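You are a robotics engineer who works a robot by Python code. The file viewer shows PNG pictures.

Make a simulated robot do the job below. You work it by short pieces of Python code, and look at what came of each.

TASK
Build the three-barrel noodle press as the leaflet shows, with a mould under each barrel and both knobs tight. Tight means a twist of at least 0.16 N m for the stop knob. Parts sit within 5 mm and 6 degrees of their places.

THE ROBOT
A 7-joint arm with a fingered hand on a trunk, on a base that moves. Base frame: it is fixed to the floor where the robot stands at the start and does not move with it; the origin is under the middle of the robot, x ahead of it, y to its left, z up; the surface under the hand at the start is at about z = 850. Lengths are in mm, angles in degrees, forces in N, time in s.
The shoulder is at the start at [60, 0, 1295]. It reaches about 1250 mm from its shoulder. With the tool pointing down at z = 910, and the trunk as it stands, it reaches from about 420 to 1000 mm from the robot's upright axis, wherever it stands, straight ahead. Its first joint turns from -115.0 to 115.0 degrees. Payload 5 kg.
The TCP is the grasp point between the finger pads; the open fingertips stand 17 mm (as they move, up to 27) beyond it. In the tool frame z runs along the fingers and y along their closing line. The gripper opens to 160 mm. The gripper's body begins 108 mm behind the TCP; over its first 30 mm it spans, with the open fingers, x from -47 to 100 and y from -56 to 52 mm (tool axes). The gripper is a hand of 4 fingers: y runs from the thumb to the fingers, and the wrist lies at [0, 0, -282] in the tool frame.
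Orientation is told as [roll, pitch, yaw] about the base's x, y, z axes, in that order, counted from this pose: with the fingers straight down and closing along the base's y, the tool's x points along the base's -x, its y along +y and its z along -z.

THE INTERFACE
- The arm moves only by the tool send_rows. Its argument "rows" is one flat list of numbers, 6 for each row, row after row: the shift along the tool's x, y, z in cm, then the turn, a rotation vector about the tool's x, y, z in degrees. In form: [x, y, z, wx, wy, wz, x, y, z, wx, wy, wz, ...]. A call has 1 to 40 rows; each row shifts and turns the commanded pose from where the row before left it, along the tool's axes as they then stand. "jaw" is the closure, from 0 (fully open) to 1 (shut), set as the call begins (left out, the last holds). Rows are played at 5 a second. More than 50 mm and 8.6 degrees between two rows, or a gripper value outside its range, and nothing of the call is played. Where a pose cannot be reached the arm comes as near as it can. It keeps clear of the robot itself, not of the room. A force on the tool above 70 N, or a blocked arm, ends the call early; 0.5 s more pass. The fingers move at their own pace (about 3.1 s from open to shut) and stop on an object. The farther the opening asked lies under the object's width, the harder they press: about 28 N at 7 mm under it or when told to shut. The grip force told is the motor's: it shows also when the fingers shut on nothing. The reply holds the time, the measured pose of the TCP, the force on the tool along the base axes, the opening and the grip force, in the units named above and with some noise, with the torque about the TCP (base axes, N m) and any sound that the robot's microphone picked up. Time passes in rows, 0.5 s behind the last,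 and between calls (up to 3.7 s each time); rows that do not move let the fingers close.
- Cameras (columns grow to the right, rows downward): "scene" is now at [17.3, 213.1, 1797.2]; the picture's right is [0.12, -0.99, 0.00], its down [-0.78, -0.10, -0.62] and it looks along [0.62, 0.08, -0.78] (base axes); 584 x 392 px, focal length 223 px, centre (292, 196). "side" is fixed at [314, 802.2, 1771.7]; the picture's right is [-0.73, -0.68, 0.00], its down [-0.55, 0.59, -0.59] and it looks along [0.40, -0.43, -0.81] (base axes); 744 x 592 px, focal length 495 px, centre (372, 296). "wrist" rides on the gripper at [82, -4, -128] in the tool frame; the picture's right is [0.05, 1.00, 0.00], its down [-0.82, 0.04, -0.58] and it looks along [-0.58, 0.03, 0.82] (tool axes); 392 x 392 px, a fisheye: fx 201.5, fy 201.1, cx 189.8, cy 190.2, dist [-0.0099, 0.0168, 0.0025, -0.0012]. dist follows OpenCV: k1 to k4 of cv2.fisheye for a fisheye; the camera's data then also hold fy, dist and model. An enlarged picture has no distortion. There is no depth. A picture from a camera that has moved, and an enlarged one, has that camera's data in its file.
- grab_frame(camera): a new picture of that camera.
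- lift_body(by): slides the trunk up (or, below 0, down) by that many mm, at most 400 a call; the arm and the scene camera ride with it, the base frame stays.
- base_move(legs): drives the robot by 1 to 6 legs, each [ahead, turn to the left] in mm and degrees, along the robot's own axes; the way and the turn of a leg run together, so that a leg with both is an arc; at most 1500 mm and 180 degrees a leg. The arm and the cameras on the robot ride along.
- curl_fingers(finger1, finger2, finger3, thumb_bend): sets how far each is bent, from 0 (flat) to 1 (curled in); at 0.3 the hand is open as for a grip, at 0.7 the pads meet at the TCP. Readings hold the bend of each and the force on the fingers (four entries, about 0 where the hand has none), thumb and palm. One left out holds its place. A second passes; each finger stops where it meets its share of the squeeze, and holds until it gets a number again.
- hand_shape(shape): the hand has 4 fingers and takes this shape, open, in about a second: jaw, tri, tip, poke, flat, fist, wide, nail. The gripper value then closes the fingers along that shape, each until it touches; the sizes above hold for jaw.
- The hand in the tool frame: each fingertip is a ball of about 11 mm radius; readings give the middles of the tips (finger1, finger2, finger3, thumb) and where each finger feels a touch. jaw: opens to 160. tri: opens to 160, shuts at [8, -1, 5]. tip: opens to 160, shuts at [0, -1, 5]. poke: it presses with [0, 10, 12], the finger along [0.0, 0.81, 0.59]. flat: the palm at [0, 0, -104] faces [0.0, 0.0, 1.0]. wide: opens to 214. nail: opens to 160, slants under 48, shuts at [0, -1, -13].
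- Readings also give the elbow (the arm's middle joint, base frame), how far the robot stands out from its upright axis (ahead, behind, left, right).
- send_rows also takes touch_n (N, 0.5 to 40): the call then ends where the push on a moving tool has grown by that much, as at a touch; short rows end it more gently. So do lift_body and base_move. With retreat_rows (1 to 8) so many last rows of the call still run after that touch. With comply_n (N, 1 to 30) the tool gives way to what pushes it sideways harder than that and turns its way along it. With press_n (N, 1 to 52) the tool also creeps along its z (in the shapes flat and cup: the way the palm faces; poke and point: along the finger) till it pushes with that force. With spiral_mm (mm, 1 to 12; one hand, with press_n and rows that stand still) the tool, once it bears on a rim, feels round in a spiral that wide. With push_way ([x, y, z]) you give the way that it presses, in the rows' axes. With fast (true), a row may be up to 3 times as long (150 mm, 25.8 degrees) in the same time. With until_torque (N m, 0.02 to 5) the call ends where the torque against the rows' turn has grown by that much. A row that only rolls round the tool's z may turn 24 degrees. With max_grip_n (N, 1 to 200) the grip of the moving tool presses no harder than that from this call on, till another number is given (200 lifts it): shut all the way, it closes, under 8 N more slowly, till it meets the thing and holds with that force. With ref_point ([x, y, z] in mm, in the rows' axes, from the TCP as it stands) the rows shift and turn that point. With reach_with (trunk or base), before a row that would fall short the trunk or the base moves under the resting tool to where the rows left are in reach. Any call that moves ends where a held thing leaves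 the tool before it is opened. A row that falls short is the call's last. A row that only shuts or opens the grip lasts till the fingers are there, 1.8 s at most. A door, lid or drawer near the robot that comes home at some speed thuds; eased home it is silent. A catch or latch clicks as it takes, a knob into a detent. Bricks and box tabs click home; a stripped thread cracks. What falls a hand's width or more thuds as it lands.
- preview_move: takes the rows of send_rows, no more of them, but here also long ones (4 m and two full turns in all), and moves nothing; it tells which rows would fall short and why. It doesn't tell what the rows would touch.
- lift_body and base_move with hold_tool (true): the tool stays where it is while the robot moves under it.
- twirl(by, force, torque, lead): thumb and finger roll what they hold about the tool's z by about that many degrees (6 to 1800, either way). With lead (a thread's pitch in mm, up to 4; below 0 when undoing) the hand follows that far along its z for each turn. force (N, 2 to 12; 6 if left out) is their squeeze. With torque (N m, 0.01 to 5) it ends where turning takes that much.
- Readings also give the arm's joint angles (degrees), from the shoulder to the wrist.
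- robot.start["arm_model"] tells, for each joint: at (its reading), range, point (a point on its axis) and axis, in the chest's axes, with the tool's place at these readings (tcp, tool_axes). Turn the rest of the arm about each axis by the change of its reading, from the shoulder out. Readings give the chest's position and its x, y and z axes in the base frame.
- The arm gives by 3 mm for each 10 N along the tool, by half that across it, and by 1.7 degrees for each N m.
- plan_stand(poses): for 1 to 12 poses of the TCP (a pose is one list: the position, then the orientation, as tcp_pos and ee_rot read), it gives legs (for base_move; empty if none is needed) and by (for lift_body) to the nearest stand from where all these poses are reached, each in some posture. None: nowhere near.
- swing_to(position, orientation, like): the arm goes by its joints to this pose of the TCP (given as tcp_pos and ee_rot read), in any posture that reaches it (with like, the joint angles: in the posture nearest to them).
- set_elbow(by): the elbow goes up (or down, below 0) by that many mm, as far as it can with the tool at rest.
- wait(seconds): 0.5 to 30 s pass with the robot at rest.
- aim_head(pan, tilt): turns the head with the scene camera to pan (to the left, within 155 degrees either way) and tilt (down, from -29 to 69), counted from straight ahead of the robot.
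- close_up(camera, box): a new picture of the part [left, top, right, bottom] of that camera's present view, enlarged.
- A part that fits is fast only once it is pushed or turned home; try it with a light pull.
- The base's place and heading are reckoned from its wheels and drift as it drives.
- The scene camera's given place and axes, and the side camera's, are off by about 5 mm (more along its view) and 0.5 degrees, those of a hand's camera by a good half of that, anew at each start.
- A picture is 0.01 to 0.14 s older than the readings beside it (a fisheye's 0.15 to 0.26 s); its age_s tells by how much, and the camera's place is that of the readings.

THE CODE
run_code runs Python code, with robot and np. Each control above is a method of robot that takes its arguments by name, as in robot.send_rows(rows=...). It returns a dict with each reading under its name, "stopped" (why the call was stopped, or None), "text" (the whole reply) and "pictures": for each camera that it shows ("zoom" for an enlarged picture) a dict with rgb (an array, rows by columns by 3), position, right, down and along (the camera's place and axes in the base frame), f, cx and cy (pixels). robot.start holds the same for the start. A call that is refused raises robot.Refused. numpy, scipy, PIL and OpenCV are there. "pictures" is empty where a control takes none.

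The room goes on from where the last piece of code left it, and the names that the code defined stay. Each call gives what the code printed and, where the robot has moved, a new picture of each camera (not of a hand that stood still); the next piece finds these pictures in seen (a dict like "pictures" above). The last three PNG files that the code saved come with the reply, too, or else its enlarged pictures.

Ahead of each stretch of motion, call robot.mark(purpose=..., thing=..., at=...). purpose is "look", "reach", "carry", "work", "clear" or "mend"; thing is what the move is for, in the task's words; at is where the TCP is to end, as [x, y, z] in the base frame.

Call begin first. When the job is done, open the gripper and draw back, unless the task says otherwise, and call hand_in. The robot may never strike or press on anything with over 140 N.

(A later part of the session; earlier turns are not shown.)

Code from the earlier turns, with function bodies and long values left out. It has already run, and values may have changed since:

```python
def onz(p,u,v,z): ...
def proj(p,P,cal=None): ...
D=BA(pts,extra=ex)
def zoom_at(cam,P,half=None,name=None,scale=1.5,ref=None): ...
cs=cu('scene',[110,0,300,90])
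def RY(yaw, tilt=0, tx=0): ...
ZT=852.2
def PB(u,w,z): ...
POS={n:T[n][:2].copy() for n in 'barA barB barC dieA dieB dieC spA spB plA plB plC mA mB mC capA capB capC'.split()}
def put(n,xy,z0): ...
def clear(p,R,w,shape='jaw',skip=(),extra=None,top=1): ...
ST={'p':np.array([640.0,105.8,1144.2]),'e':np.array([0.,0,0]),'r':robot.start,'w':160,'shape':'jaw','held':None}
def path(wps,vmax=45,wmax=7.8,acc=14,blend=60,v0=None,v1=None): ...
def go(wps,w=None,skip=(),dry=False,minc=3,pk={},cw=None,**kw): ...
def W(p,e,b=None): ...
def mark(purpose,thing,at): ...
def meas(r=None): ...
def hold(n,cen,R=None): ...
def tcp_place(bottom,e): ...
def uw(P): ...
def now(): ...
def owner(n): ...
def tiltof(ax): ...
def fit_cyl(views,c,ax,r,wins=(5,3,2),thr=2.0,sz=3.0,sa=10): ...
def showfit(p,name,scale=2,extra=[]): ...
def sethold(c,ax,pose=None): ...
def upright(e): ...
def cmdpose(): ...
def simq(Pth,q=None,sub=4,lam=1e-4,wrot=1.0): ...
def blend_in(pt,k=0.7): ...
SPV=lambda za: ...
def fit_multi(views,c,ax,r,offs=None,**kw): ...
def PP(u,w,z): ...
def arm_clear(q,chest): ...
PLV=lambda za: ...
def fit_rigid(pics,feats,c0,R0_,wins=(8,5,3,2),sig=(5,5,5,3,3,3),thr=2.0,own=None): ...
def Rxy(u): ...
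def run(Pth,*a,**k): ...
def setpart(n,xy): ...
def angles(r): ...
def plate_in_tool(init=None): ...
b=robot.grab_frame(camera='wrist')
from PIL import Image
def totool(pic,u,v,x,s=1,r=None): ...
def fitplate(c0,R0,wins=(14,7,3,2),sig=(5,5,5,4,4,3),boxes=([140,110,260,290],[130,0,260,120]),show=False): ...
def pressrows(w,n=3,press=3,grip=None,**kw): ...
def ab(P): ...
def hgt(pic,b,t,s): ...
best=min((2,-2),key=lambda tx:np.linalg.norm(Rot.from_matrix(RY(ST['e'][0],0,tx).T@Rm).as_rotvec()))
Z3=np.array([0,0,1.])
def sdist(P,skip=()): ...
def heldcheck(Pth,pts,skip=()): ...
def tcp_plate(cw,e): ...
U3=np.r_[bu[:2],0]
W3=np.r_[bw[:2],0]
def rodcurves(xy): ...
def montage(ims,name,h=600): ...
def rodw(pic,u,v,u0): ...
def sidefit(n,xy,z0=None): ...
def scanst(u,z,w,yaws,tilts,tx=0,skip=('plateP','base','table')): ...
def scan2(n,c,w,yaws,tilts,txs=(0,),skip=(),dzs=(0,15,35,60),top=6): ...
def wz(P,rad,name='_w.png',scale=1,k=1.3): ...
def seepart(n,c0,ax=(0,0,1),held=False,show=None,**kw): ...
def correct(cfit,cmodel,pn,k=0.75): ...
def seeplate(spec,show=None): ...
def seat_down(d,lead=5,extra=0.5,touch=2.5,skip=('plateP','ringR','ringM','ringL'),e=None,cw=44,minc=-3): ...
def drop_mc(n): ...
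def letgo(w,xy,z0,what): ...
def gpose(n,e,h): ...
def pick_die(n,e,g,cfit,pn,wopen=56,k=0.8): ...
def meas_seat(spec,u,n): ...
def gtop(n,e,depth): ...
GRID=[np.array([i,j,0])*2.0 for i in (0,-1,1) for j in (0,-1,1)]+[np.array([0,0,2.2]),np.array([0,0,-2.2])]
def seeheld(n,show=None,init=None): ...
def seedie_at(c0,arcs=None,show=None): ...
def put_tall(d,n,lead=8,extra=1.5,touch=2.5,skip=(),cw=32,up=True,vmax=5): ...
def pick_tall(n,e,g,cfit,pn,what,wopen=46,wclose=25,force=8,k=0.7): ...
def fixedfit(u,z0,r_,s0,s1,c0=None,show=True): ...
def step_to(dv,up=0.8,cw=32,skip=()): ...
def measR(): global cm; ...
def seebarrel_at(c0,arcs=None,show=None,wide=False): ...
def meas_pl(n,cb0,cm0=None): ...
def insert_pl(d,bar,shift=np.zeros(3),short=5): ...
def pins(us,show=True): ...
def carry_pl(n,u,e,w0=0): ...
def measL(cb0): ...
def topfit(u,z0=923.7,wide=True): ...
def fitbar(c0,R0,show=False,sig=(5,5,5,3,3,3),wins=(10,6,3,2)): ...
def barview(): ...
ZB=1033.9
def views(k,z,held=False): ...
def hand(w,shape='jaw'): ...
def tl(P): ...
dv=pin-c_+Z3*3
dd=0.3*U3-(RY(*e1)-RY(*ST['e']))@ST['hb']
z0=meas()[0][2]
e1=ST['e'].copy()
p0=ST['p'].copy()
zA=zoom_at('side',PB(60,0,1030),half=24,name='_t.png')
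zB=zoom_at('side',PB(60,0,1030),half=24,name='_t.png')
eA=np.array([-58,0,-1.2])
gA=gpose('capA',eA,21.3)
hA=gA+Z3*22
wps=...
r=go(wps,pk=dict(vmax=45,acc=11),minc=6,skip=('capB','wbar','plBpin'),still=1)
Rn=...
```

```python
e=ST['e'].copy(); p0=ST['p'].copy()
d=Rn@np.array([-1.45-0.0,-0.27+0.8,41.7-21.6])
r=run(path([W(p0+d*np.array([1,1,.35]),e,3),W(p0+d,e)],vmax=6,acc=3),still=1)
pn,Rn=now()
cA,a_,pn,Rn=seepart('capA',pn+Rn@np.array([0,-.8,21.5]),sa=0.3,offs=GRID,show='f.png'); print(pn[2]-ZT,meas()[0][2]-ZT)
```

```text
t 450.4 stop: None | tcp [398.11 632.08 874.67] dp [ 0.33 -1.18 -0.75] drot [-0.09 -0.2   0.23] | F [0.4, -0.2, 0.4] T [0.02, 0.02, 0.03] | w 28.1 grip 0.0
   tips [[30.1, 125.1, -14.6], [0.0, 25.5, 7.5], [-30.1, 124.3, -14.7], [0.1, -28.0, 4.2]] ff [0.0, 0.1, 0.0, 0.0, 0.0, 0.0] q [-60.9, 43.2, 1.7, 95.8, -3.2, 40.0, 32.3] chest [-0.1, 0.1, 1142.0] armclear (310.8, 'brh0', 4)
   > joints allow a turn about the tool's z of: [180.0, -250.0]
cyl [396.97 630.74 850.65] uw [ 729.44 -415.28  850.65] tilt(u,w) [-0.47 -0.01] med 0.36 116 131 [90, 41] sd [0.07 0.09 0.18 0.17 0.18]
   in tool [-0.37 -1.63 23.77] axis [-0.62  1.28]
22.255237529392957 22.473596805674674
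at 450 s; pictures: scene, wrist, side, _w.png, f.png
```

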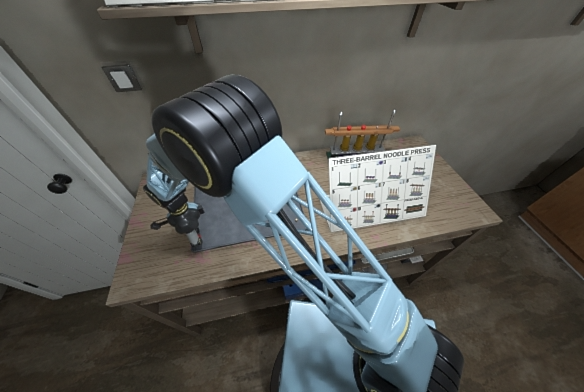

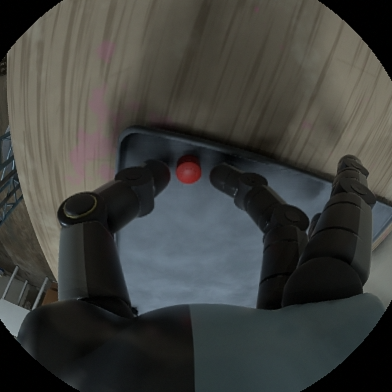

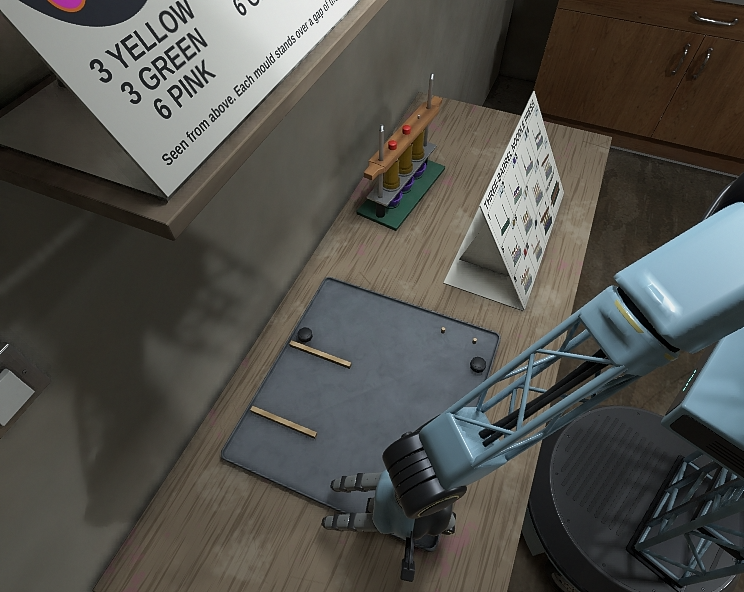

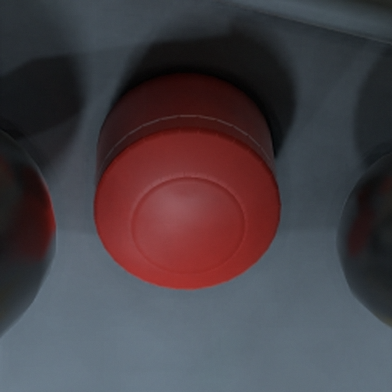

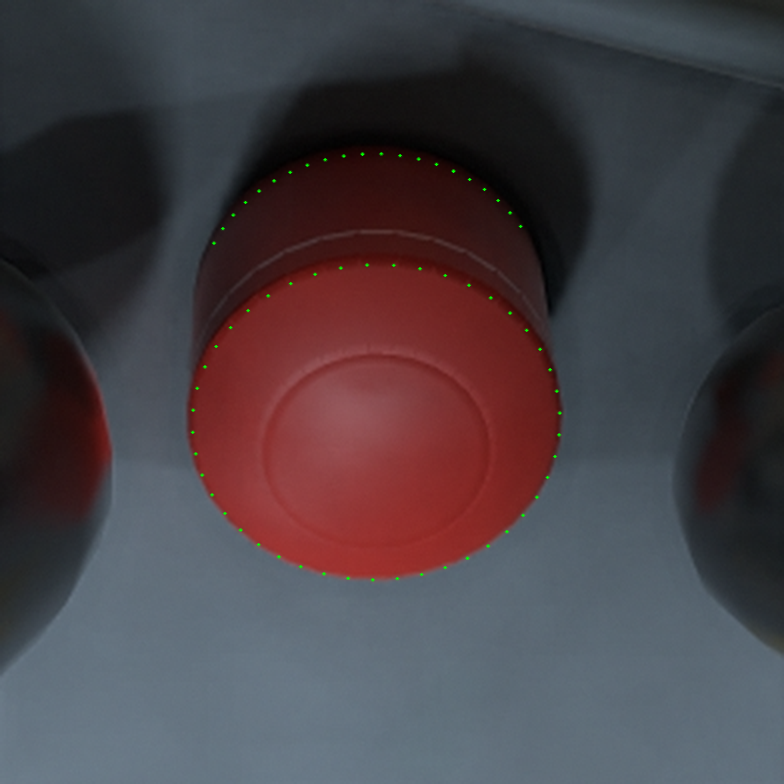

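```python
p0=ST['p'].copy(); d=Rn@np.array([0.6,-0.8,0.6])
r=run([np.r_[p0+d,e]]*4,w=2,max_grip_n=8)
pn,Rn=now()
c_,a_,pn,Rn=seepart('capA',pn+Rn@np.array([0,-1,21]),sa=3,held=True,offs=GRID)
if min(r['finger forces'][1],r['finger forces'][4])>2.5 and r['fingertips'][1][2]>4:
    hold('capA',np.r_[POS['capA'],ZT]); sethold(c_,a_,(pn,Rn))
    mark('carry','red cap onto the right plunger pin',PB(-66.3,0,1054))
    r=run([np.r_[ST['p']+Z3*z_,e] for z_ in (3,9,16)])
    c_,a_=seeheld('capA',show='f.png')
    eR=upright(np.array([-25,0,-1.0])); eR[0]=-25; eR[1]*=0.6; print(eR)
    hR=tcp_place(PB(-66.3,-0.5,1066),eR)
    for y in (-30,-27,-25,-22):
        e_=eR.copy(); e_[0]=y; print(y,clear(tcp_place(PB(-66.3,0.5,1034),e_),RY(*e_),27,'tip',skip=('wbar','plApin','plBpin','plCpin','plA','plB','plC'),top=3))
    wpsR=[W(ST['p']+np.array([25,-30,90]),[-55,0,-1],60),W(PB(310,-175,1090),[-30,eR[1],eR[2]],110),W(PB(-40,-130,1097),eR,65),W(hR,eR)]
    P_=go(wpsR,cw=20,pk=dict(vmax=45,acc=10),dry=True)
```

```text
t 451.6 stop: None | tcp [395.21 631.39 873.78] dp [-1.59 -1.96 -1.02] drot [-0.09 -0.2   0.23] | F [-0.6, -0.6, 0.1] T [0.02, 0.03, -0.03] | w 16.8 grip 7.9
   tips [[29.7, 118.2, -8.9], [-0.2, 17.3, 5.8], [-30.4, 117.0, -9.1], [-0.7, -21.2, 5.0]] ff [0.0, 6.4, 0.1, 0.0, 6.3, 0.0] q [-61.1, 43.1, 1.7, 95.9, -3.2, 39.9, 32.5] chest [-0.1, 0.1, 1142.0] armclear (312.2, 'brh0', 4)
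   > mean force: [0.13, 0.04, 0.35]
   > touch: [-, [-0.3, 8.7, 5.5], -, [0.5, -10.7, 6.2]]
   > joints allow a turn about the tool's z of: [180.0, -250.0]
cyl [393.85 631.69 854.11] uw [ 731.   -418.14  854.11] tilt(u,w) [ 4.96 -2.84] med 0.12 109 109 [68, 41] sd [0.06 0.07 0.15 0.2  0.18]
   in tool [ 0.55 -1.01 19.5 ] axis [5.48 0.43]
t 452.8 stop: None | tcp [395.44 630.48 890.28] dp [-1.36 -2.87 -0.52] drot [-0.09 -0.2   0.23] | F [0.0, -0.5, -0.4] T [-0.02, -0.02, 0.01] | w 15.9 grip 7.6
   tips [[30.2, 97.3, 3.8], [-0.2, 17.3, 5.8], [-30.1, 95.7, 5.8], [-0.7, -21.2, 5.0]] ff [0.0, 7.0, 0.0, 0.0, 6.9, 0.0] q [-61.0, 41.8, 1.8, 95.8, -3.2, 41.3, 32.4] chest [-0.1, 0.2, 1142.0] armclear (307.9, 'shelf', 5)
   > touch: [-, [-0.6, 9.5, 7.1], -, [1.2, -11.0, 6.2]]
   > joints allow a turn about the tool's z of: [180.0, -250.0]
cyl [395.9  633.54 872.76] uw [ 732.4  -415.77  872.76] tilt(u,w) [ 4.91 -2.79] med 0.14 109 109 [68, 41] sd [0.06 0.07 0.15 0.2  0.18]
   in tool [ 0.98 -1.2  18.59] axis [5.38 0.54]
[-25.    -3.23  -0.54]
-30 [(3.1, 'wall', [-30.0, 124.0, -14.0]), (10.4, 'rodR', [0.0, -47.0, -27.0]), (26.9, 'capB', [0.0, 34.0, -5.0])]
-27 [(6.1, 'wall', [-30.0, 124.0, -14.0]), (8.0, 'rodR', [0.0, -47.0, -27.0]), (25.2, 'capB', [0.0, 34.0, -5.0])]
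-25 [(6.4, 'rodR', [0.0, -47.0, -27.0]), (8.3, 'wall', [-30.0, 124.0, -14.0]), (24.1, 'capB', [30.0, 93.0, -7.0])]
-22 [(3.9, 'rodR', [0.0, -54.0, -77.0]), (11.8, 'wall', [-30.0, 124.0, -14.0]), (21.6, 'capB', [30.0, 93.0, -7.0])]
rows 27 hand [(7.1, 'rodR', 26, [0.0, -45.0, -27.0]), (12.7, 'rim2', 0, [4.0, 3.0, 14.0]), (23.9, 'plApin', 25, [-1.0, 2.0, 14.0]), (24.0, 'rodL', 20, [-30.0, 124.0, -14.0])] arm (71.1, 'wall', 13) q_end [  6.  61.   4.  31.  -2.  90. -69.] j7 -69 32 ikerr 0.0
at 453 s; pictures: scene, wrist, side, _w.png, f.png
```

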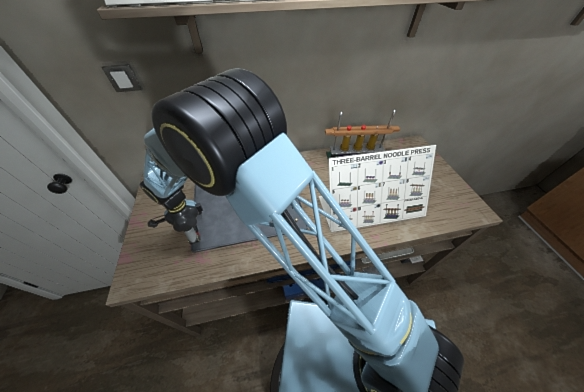

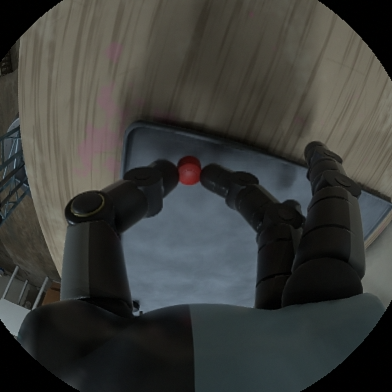

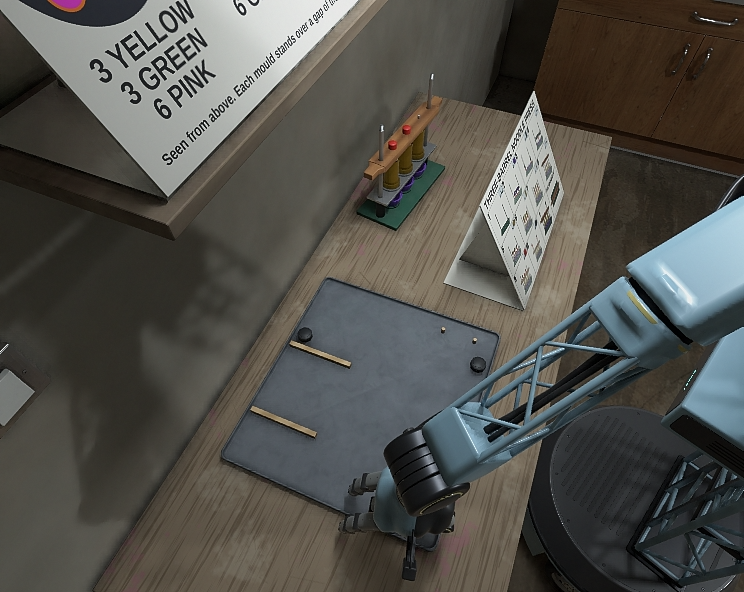

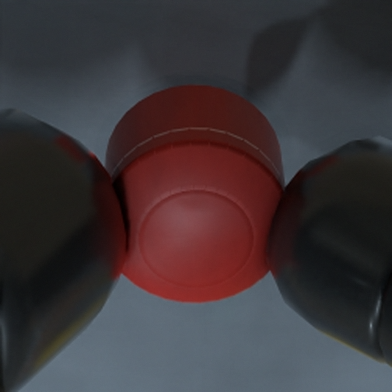

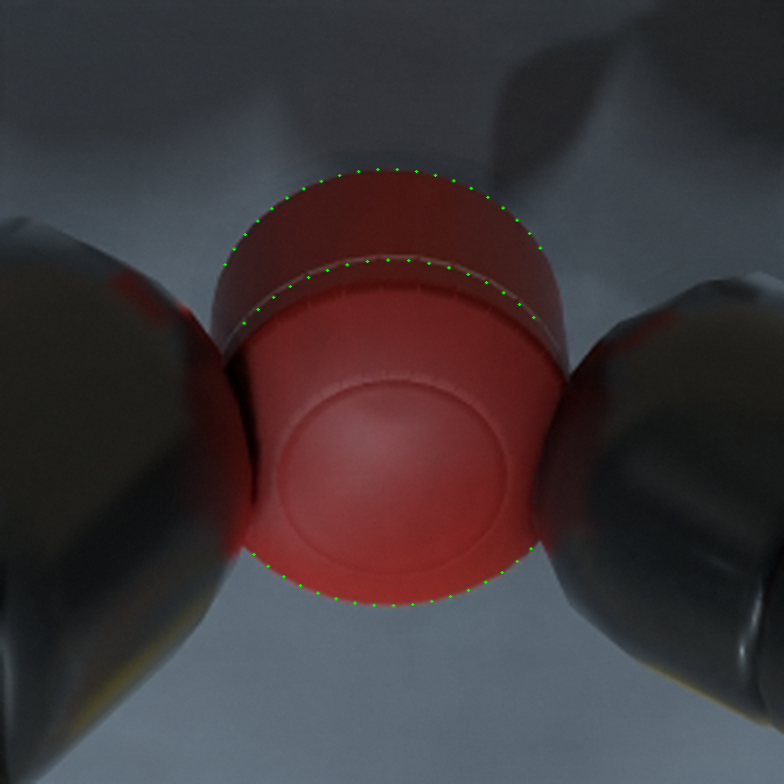

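```python
def seecap(n,show=None):
    pn,Rn=now(); ax=np.array([np.radians(-0.8),np.radians(0.6),-1]); ax/=np.linalg.norm(ax)
    c_,a_,pn,Rn=seepart(n,pn+Rn@ST['hb'],Rn@ax,held=True,show=show,offs=[g*0.4 for g in GRID],sa=0.5,sz=0.7); sethold(c_,a_,(pn,Rn)); return c_,a_
ST['hb']=np.array([0.7,-1.2,20.1]); c_,a_=seecap('capA','f.png')
eR=np.array([-25.5,1.3,-0.6]); hR=tcp_place(PB(-66.3,-0.5,1066),eR)
print(clear(tcp_place(PB(-66.3,0.5,1034),eR),RY(*eR),27,'tip',skip=('wbar','plApin','plBpin','plCpin','plA','plB','plC'),top=3))
wpsR=[W(ST['p']+np.array([25,-30,90]),[-55,0,-1],60),W(PB(310,-175,1090),[-30,eR[1],eR[2]],110),W(PB(-35,-130,1097),eR,60),W(hR+U3*6-W3*20+Z3*3,eR,15),W(hR,eR)]
r=go(wpsR,cw=20,pk=dict(vmax=45,acc=10),minc=8,still=1)
if r:
    c_,a_=seecap('capA')
    z=wz(PB(-66.3,0,1045),16,name='h.png',scale=2)
    zs=zoom_at('side',PB(-66,0,1050),half=22,name='sr.png')
```

```text
cyl [396.13 633.28 871.3 ] uw [ 732.1  -415.59  871.3 ] tilt(u,w) [ 0.5  -0.86] med 0.12 109 109 [68, 41] sd [0.06 0.07 0.15 0.19 0.17]
   in tool [ 0.64 -1.17 20.06] axis [0.57 0.79]
[(9.9, 'wall', [-30.0, 124.0, -14.0]), (10.8, 'rodR', [0.0, -47.0, -27.0]), (22.8, 'capB', [0.0, 34.0, -5.0])]
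rows 27 hand [(10.9, 'wall', 26, [-30.0, 124.0, -14.0]), (12.7, 'rim2', 0, [4.0, 3.0, 14.0]), (24.0, 'rodL', 20, [-30.0, 124.0, -14.0]), (26.3, 'plApin', 25, [-1.0, 2.0, 14.0])] arm (69.5, 'shelf', 9) q_end [  5.  56.   3.  42.  -2.  81. -68.] j7 -68 32 ikerr 0.0
t 458.6 stop: None | tcp [ 962.97  -65.63 1084.54] dp [-0.1  -0.43 -1.54] drot [ 0.06 -0.32 -0.17] | F [0.0, -0.1, 0.1] T [0.02, 0.0, 0.0] | w 15.9 grip 8.0
   tips [[29.7, 94.8, 3.9], [-0.2, 17.3, 5.8], [-30.1, 95.7, 5.8], [-0.7, -21.2, 5.0]] ff [0.0, 6.8, 0.1, 0.1, 6.7, 0.0] q [5.1, 55.6, 2.6, 41.9, -2.2, 80.7, -68.0] chest [0.1, -0.3, 1141.5] armclear (72.8, 'shelf', 8)
   > touch: [-, [0.5, 9.6, 6.7], -, [1.4, -11.0, 7.4]]
   > joints allow a turn about the tool's z of: [250.0, -110.0]
cyl [ 963.94  -64.76 1065.7 ] uw [ -65.39    1.17 1065.7 ] tilt(u,w) [ 1.52 -2.07] med 0.16 108 109 [68, 41] sd [0.09 0.05 0.16 0.15 0.21]
   in tool [ 0.39 -1.15 20.15] axis [1.02 0.79]
at 459 s; pictures: scene, wrist, side, _w.png, h.png, sr.png
```

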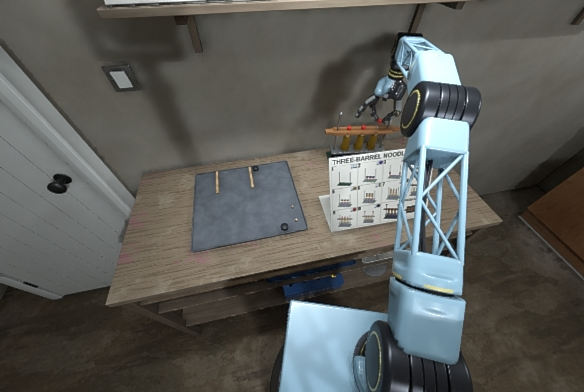

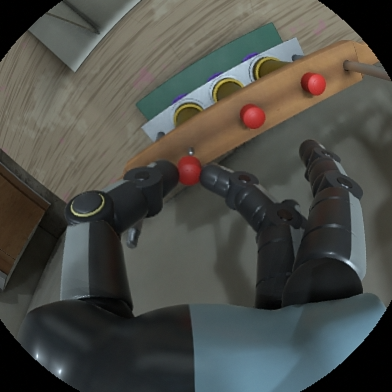

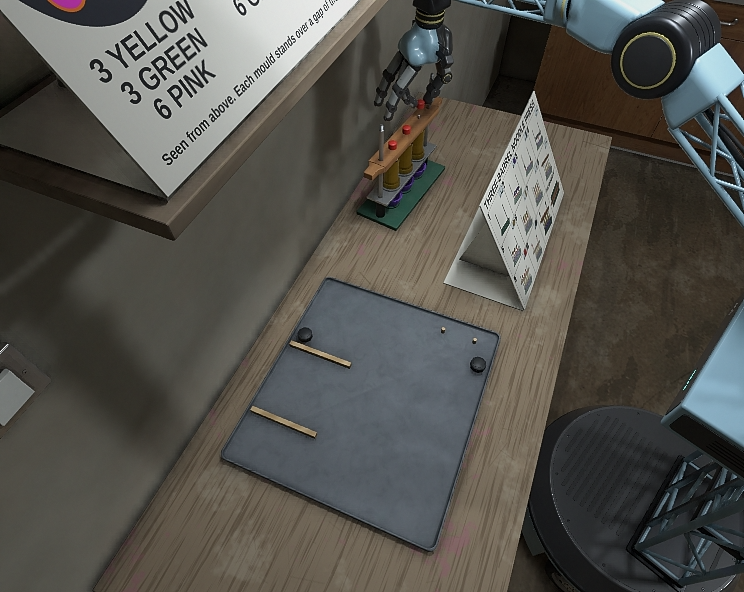

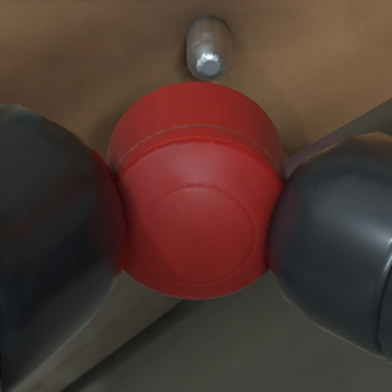

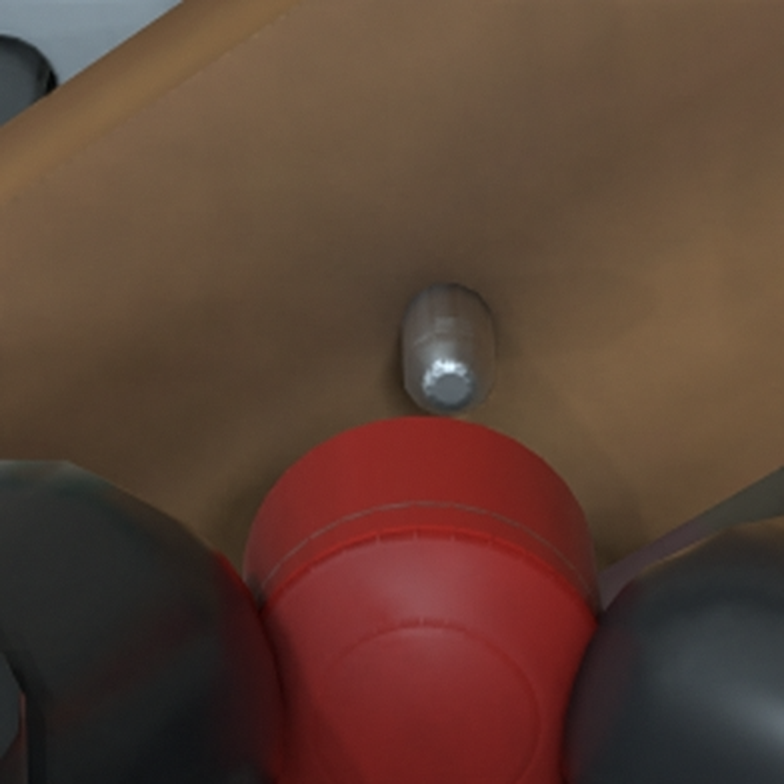

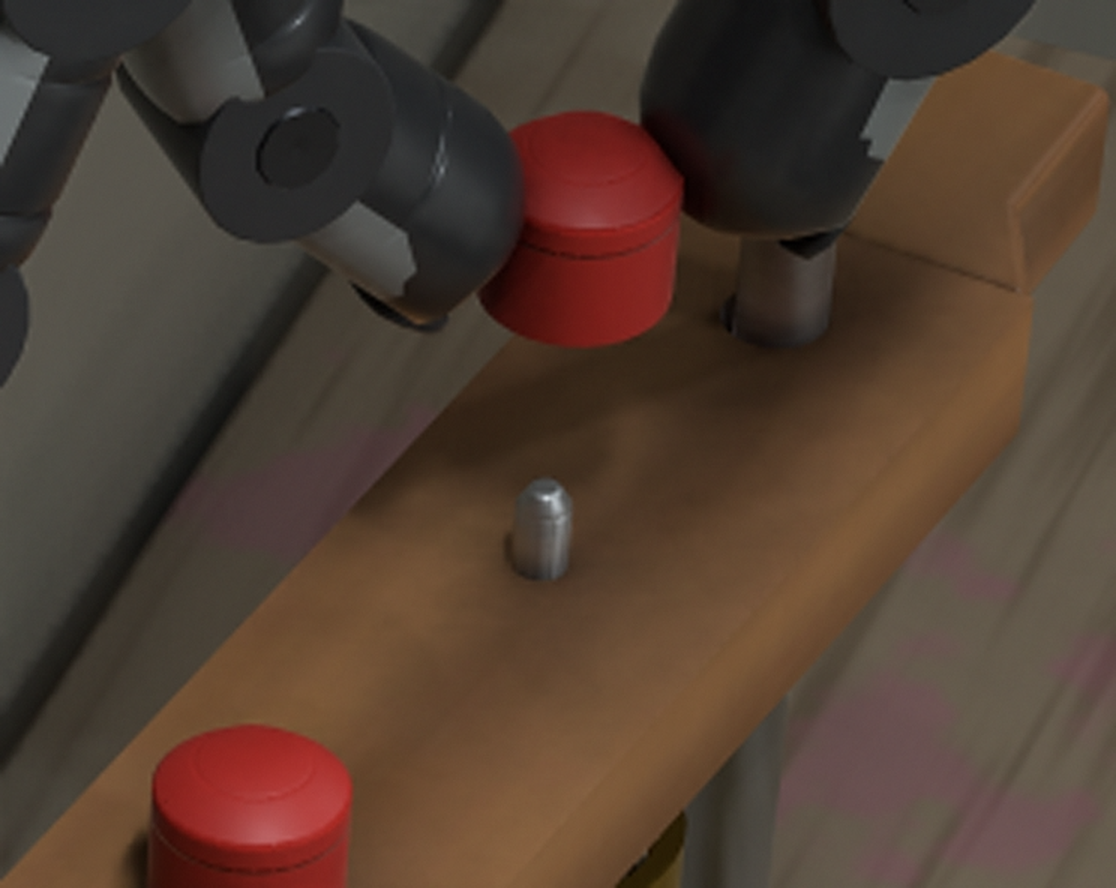

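```python
cs,_=fit_multi([(zs,'c',0.2,10,[(-75,75)])],c_,a_,10,sa=0.01,sz=0.01,offs=GRID[:9])
best=[]
for zz in np.arange(1040,1047,0.25):
    pin=onz(z,447/2-.25,387/2-.25,zz); D=pin-c_
    duv=proj(zs,np.array([cs+D]))[0]*1.5-np.array([546,485.]); best.append((np.linalg.norm(duv),zz,duv,D))
b=min(best,key=lambda x:x[0]); print(b[:3],'D uw',b[3]@U3,b[3]@W3,b[3][2]); D=b[3]
e1=np.array([-25.5,0.3,-0.6]); dv=D+Z3*3-(RY(*e1)-RY(*ST['e']))@ST['hb']
if abs(D[:2]).max()<6 and b[0]<12:
    r=go([W(ST['p']+dv*np.array([1,1,.6]),e1,4),W(ST['p']+dv,e1)],cw=20,pk=dict(vmax=6,acc=3),skip=('plCpin','plApin','plBpin'),minc=3,still=1)
    c_,a_=seecap('capA')
    z=wz(PB(-66.3,0,1040),16,name='h.png',scale=2)
    zs=zoom_at('side',PB(-66,0,1050),half=22,name='sr.png')
```

```text
Traceback (most recent call last):
  File "code218", line 1, in <module>
    cs,_=fit_multi([(zs,'c',0.2,10,[(-75,75)])],c_,a_,10,sa=0.01,sz=0.01,offs=GRID[:9])
         ~~~~~~~~~^^^^^^^^^^^^^^^^^^^^^^^^^^^^^^^^^^^^^^^^^^^^^^^^^^^^^^^^^^^^^^^^^^^^^
  File "code57", line 7, in fit_multi
    with contextlib.redirect_stdout(b): res=fit_cyl(views,np.array(c)+d,ax,r,**kw)
                                            ~~~~~~~^^^^^^^^^^^^^^^^^^^^^^^^^^^^^^^
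  File "code47", line 25, in fit_cyl
    res=f(x); sd=np.sqrt(np.diag(np.linalg.inv(s.jac.T@s.jac)))
                                 ~~~~~~~~~~~~~^^^^^^^^^^^^^^^
numpy.linalg.LinAlgError: Singular matrix
at 459 s; pictures: none, as the robot has not moved
```

```python
cs=onz(zs,577/1.5,290/1.5,c_[2]); print(uw(cs),uw(c_))
try: cs,_=fit_multi([(zs,'c',0.2,10,[(-75,75)])],cs,a_,10,sa=0.01,sz=0.01,offs=[np.zeros(3)]); showfit(zs,'f.png',1.5)
except Exception as ex: print(ex)
best=[]
for zz in np.arange(1038,1049,0.25):
    pin=onz(z,447/2-.25,387/2-.25,zz); D=pin-c_
    duv=(proj(zs,np.array([cs+D]))[0]+.5)*1.5-.5-np.array([546,485.]); best.append((np.linalg.norm(duv),zz,duv,D))
for b in best[::4]: print(np.round(b[0],1),b[1],b[2].round(1),round(b[3]@U3,2),round(b[3]@W3,2),round(b[3][2],2))
```

```text
[ -69.13    0.73 1065.7 ] [ -65.39    1.17 1065.7 ]
cyl [ 964.82  -68.56 1065.7 ] uw [ -69.29    1.27 1065.7 ] tilt(u,w) [ 1.52 -2.07] med 0.12 51 51 [51] sd [0.04 0.05 0.01 0.01 0.01]
41.5 1038.0 [-19.8  36.5] 0.55 2.87 -27.7
34.8 1039.0 [-16.6  30.6] 0.81 2.44 -26.7
28.1 1040.0 [-13.5  24.7] 1.08 2.01 -25.7
21.4 1041.0 [-10.3  18.7] 1.34 1.58 -24.7
14.6 1042.0 [-7.1 12.8] 1.6 1.15 -23.7
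7.8 1043.0 [-3.9  6.8] 1.86 0.72 -22.7
1.1 1044.0 [-0.7  0.8] 2.12 0.29 -21.7
5.7 1045.0 [ 2.5 -5.1] 2.38 -0.14 -20.7
12.5 1046.0 [  5.7 -11.1] 2.64 -0.57 -19.7
19.3 1047.0 [  8.9 -17.1] 2.9 -1.0 -18.7
26.2 1048.0 [ 12.2 -23.2] 3.16 -1.43 -17.7
at 459 s; pictures: f.png
```

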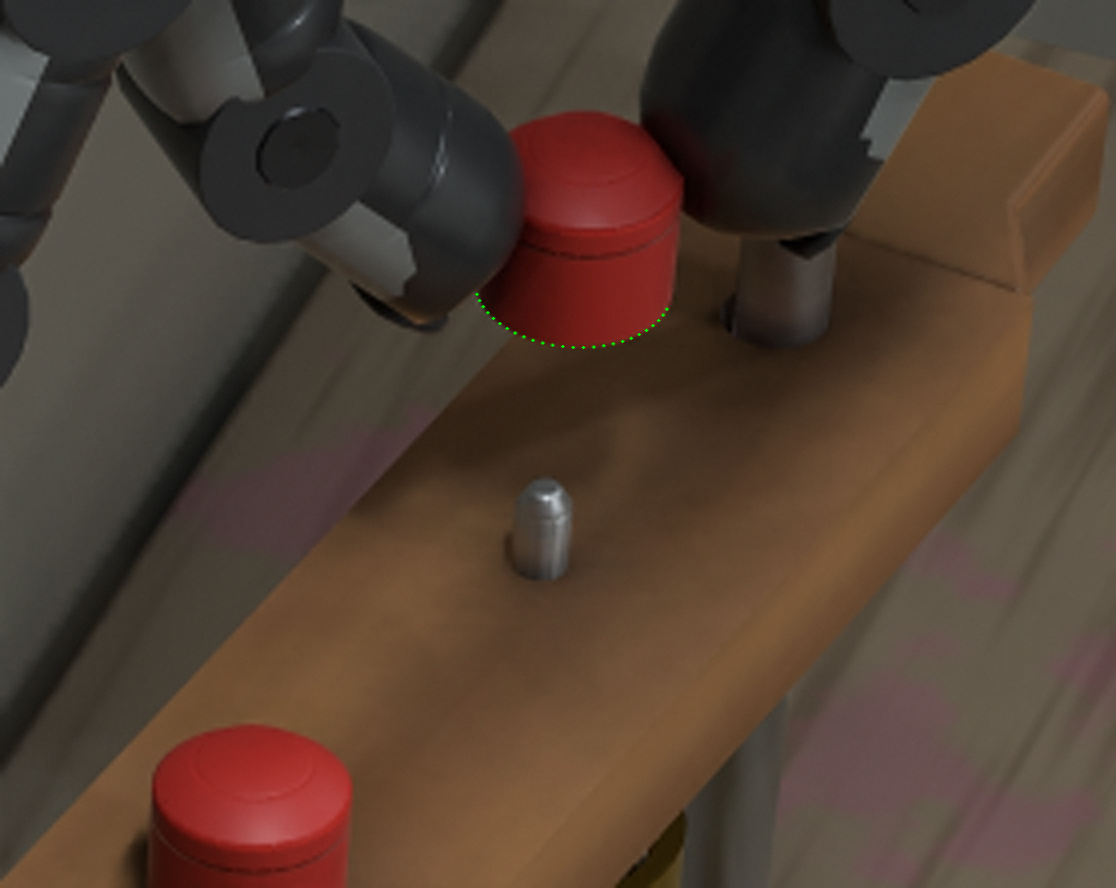

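```python
D=2.15*U3+0.25*W3-Z3*21.6
e1=np.array([-25.5,0.5,-0.6]); dv=D+Z3*3-(RY(*e1)-RY(*ST['e']))@ST['hb']
r=go([W(ST['p']+dv*np.array([1,1,.6]),e1,4),W(ST['p']+dv,e1)],cw=20,pk=dict(vmax=6,acc=3),skip=('plCpin','plApin','plBpin'),minc=3,still=1)
c_,a_=seecap('capA')
z=wz(PB(-66.3,0,1040),16,name='h.png',scale=2)
zs=zoom_at('side',PB(-66,0,1050),half=22,name='sr.png')
pinS=cs+D
c0=pinS+Z3*3
try:
    cs2,_=fit_multi([(zs,'c',0.2,10,[(-70,70)])],c0,a_,10,sa=0.01,sz=0.01,offs=[g*0.5 for g in GRID[:9]]); showfit(zs,'sr.png',1.5)
    print('pin-cap (at assumed gap 3)',uw(pinS)-uw(cs2))
except Exception as ex: print(ex)
```

```text
rows 5 hand [(9.9, 'wall', 3, [-30.0, 124.0, -14.0])] arm (76.8, 'shelf', 8) q_end [  5.  57.   3.  43.  -2.  80. -68.] j7 -68 -68 ikerr 0.0
t 459.9 stop: None | tcp [ 961.94  -63.41 1067.85] dp [-1.2  -0.25  0.37] drot [-0.07 -0.36  0.03] | F [-0.2, 0.5, 0.0] T [0.03, 0.0, 0.02] | w 15.9 grip 7.3
   tips [[29.7, 94.8, 3.9], [-0.2, 17.3, 5.8], [-30.1, 95.7, 5.8], [-0.7, -21.2, 5.0]] ff [0.0, 6.8, 0.0, 0.1, 6.7, 0.0] q [5.2, 56.2, 2.8, 43.0, -2.0, 79.6, -68.0] chest [-0.1, -0.3, 1141.5] armclear (87.1, 'shelf', 8)
   > touch: [-, [0.1, 9.4, 7.1], -, [0.9, -10.9, 7.2]]
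   > joints allow a turn about the tool's z of: [250.0, -110.0]
cyl [ 962.29  -63.04 1047.88] uw [ -63.37   -0.1  1047.88] tilt(u,w) [ 0.9  -1.72] med 0.15 109 109 [68, 41] sd [0.09 0.05 0.16 0.14 0.21]
   in tool [ 0.38 -1.12 20.15] axis [1.01 0.64]
cyl [ 964.67  -67.72 1047.1 ] uw [ -68.43    1.3  1047.1 ] tilt(u,w) [ 0.9  -1.72] med 0.15 47 47 [47] sd [0.05 0.05 0.01 0.01 0.01]
pin-cap (at assumed gap 3) [ 1.29  0.22 -3.  ]
at 460 s; pictures: scene, wrist, side, _w.png, h.png, sr.png
```

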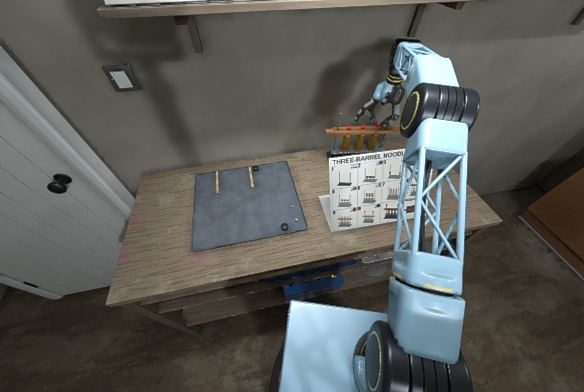

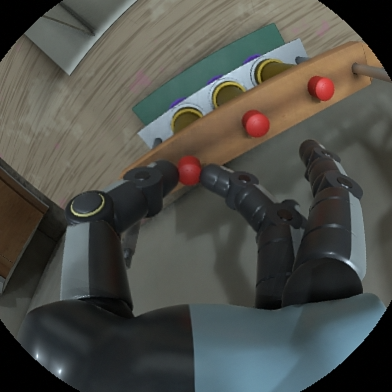

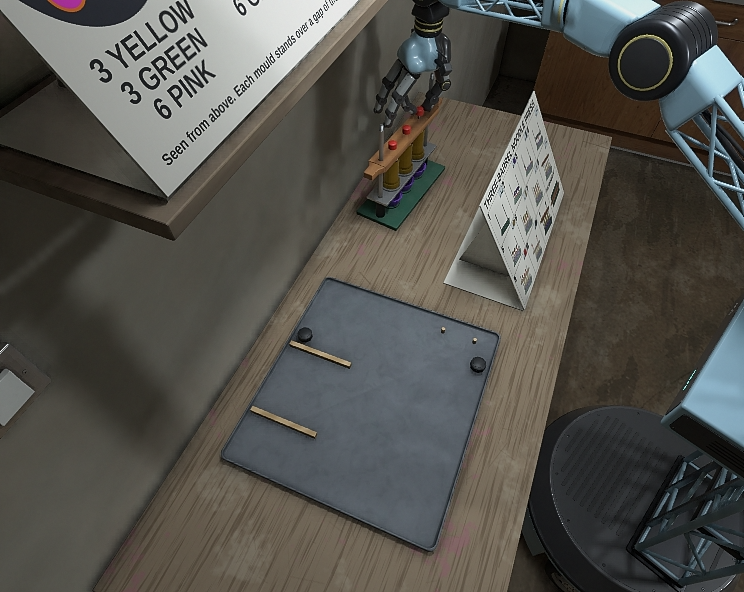

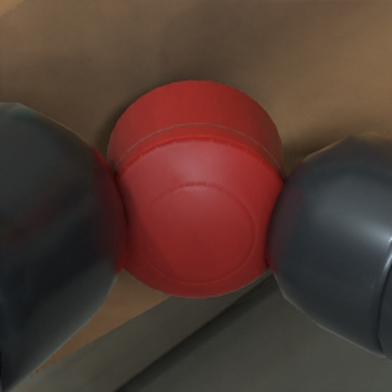

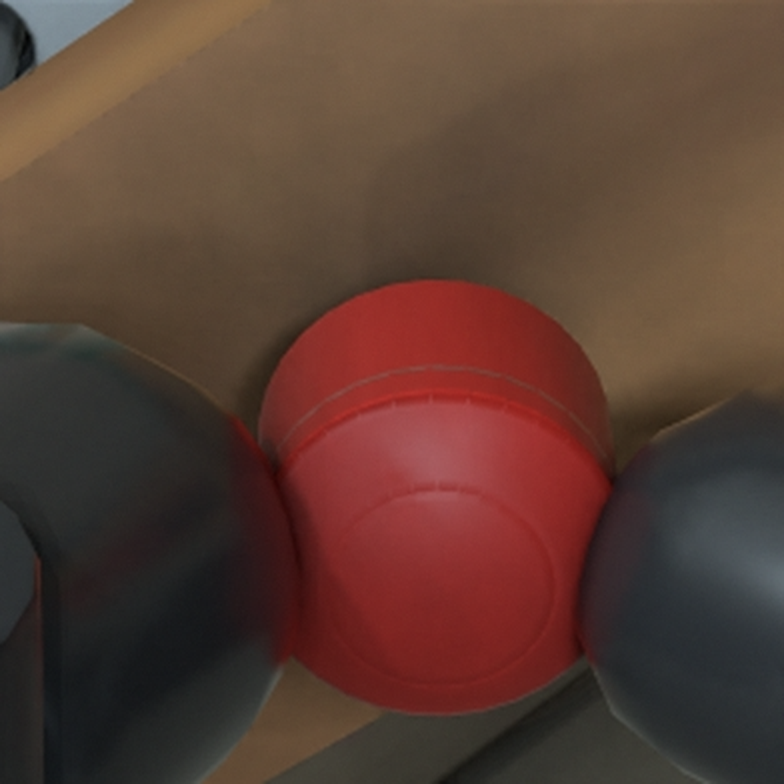

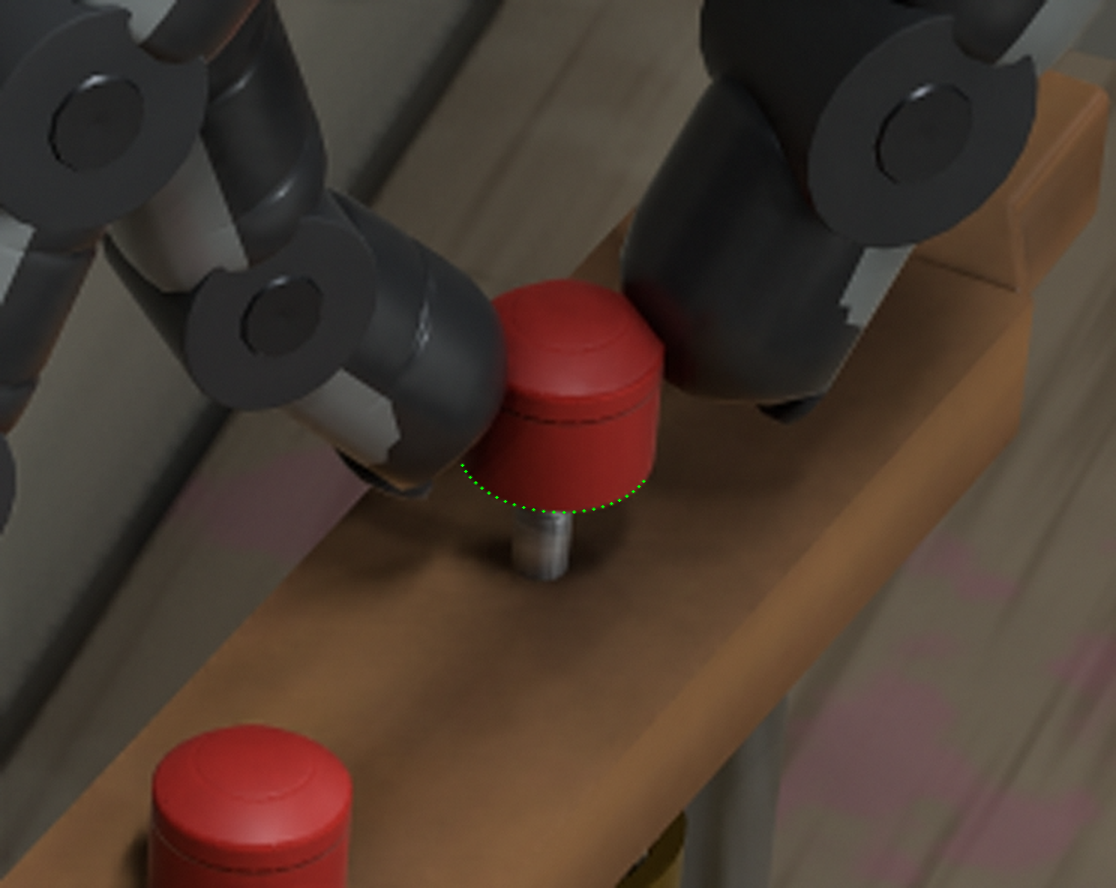

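```python
e1=ST['e'].copy(); dd=0.8*U3+0.45*W3; p0=ST['p'].copy(); z0=meas()[0][2]
r=run([np.r_[p0+dd-Z3*k,e1] for k in (0.8,2.2,3.6,5,7,9,11,12.2,13.2,14.2,15.2)],touch_n=3)
print('down',z0-meas()[0][2]); c_,a_=seecap('capA')
zoom_at('side',PB(-66,0,1050),half=22,name='sr.png')
```

```text
t 462.6 stop: stopped in row 11: the force on the tool changed by as much as was asked; the commanded pose now lies on the row's line, as far along as the tool got | tcp [ 963.41  -63.1  1055.34] dp [-1.   -0.25  0.37] drot [-0.07 -0.36  0.03] | F [0.7, -0.4, 0.7] T [-0.01, 0.0, 0.01] | w 16.0 grip 8.4
   tips [[29.7, 94.8, 3.9], [-0.2, 17.3, 5.8], [-30.1, 95.7, 5.8], [-0.7, -21.2, 5.0]] ff [0.0, 7.2, 0.0, 0.0, 7.3, 0.0] q [5.2, 56.6, 2.8, 43.8, -2.0, 78.4, -67.9] chest [-0.1, -0.3, 1141.5] armclear (86.2, 'wall', 13)
   > touch: [-, [-0.5, 9.2, 7.4], -, [0.9, -11.3, 6.2]]
   > joints allow a turn about the tool's z of: [250.0, -110.0]
   > heard: snap
   > stopped in row 11: the force on the tool changed by as much as was asked; the commanded pose now lies on the row's line, as far along as the tool got
down 12.503108678294211
cyl [ 963.11  -62.59 1034.77] uw [ -63.09    0.79 1034.77] tilt(u,w) [ 0.4  -1.05] med 0.15 109 109 [68, 41] sd [0.09 0.05 0.16 0.15 0.21]
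   in tool [ 0.33 -1.07 20.33] axis [0.19 0.63]
at 463 s; pictures: scene, wrist, side, _w.png, sr.png
```

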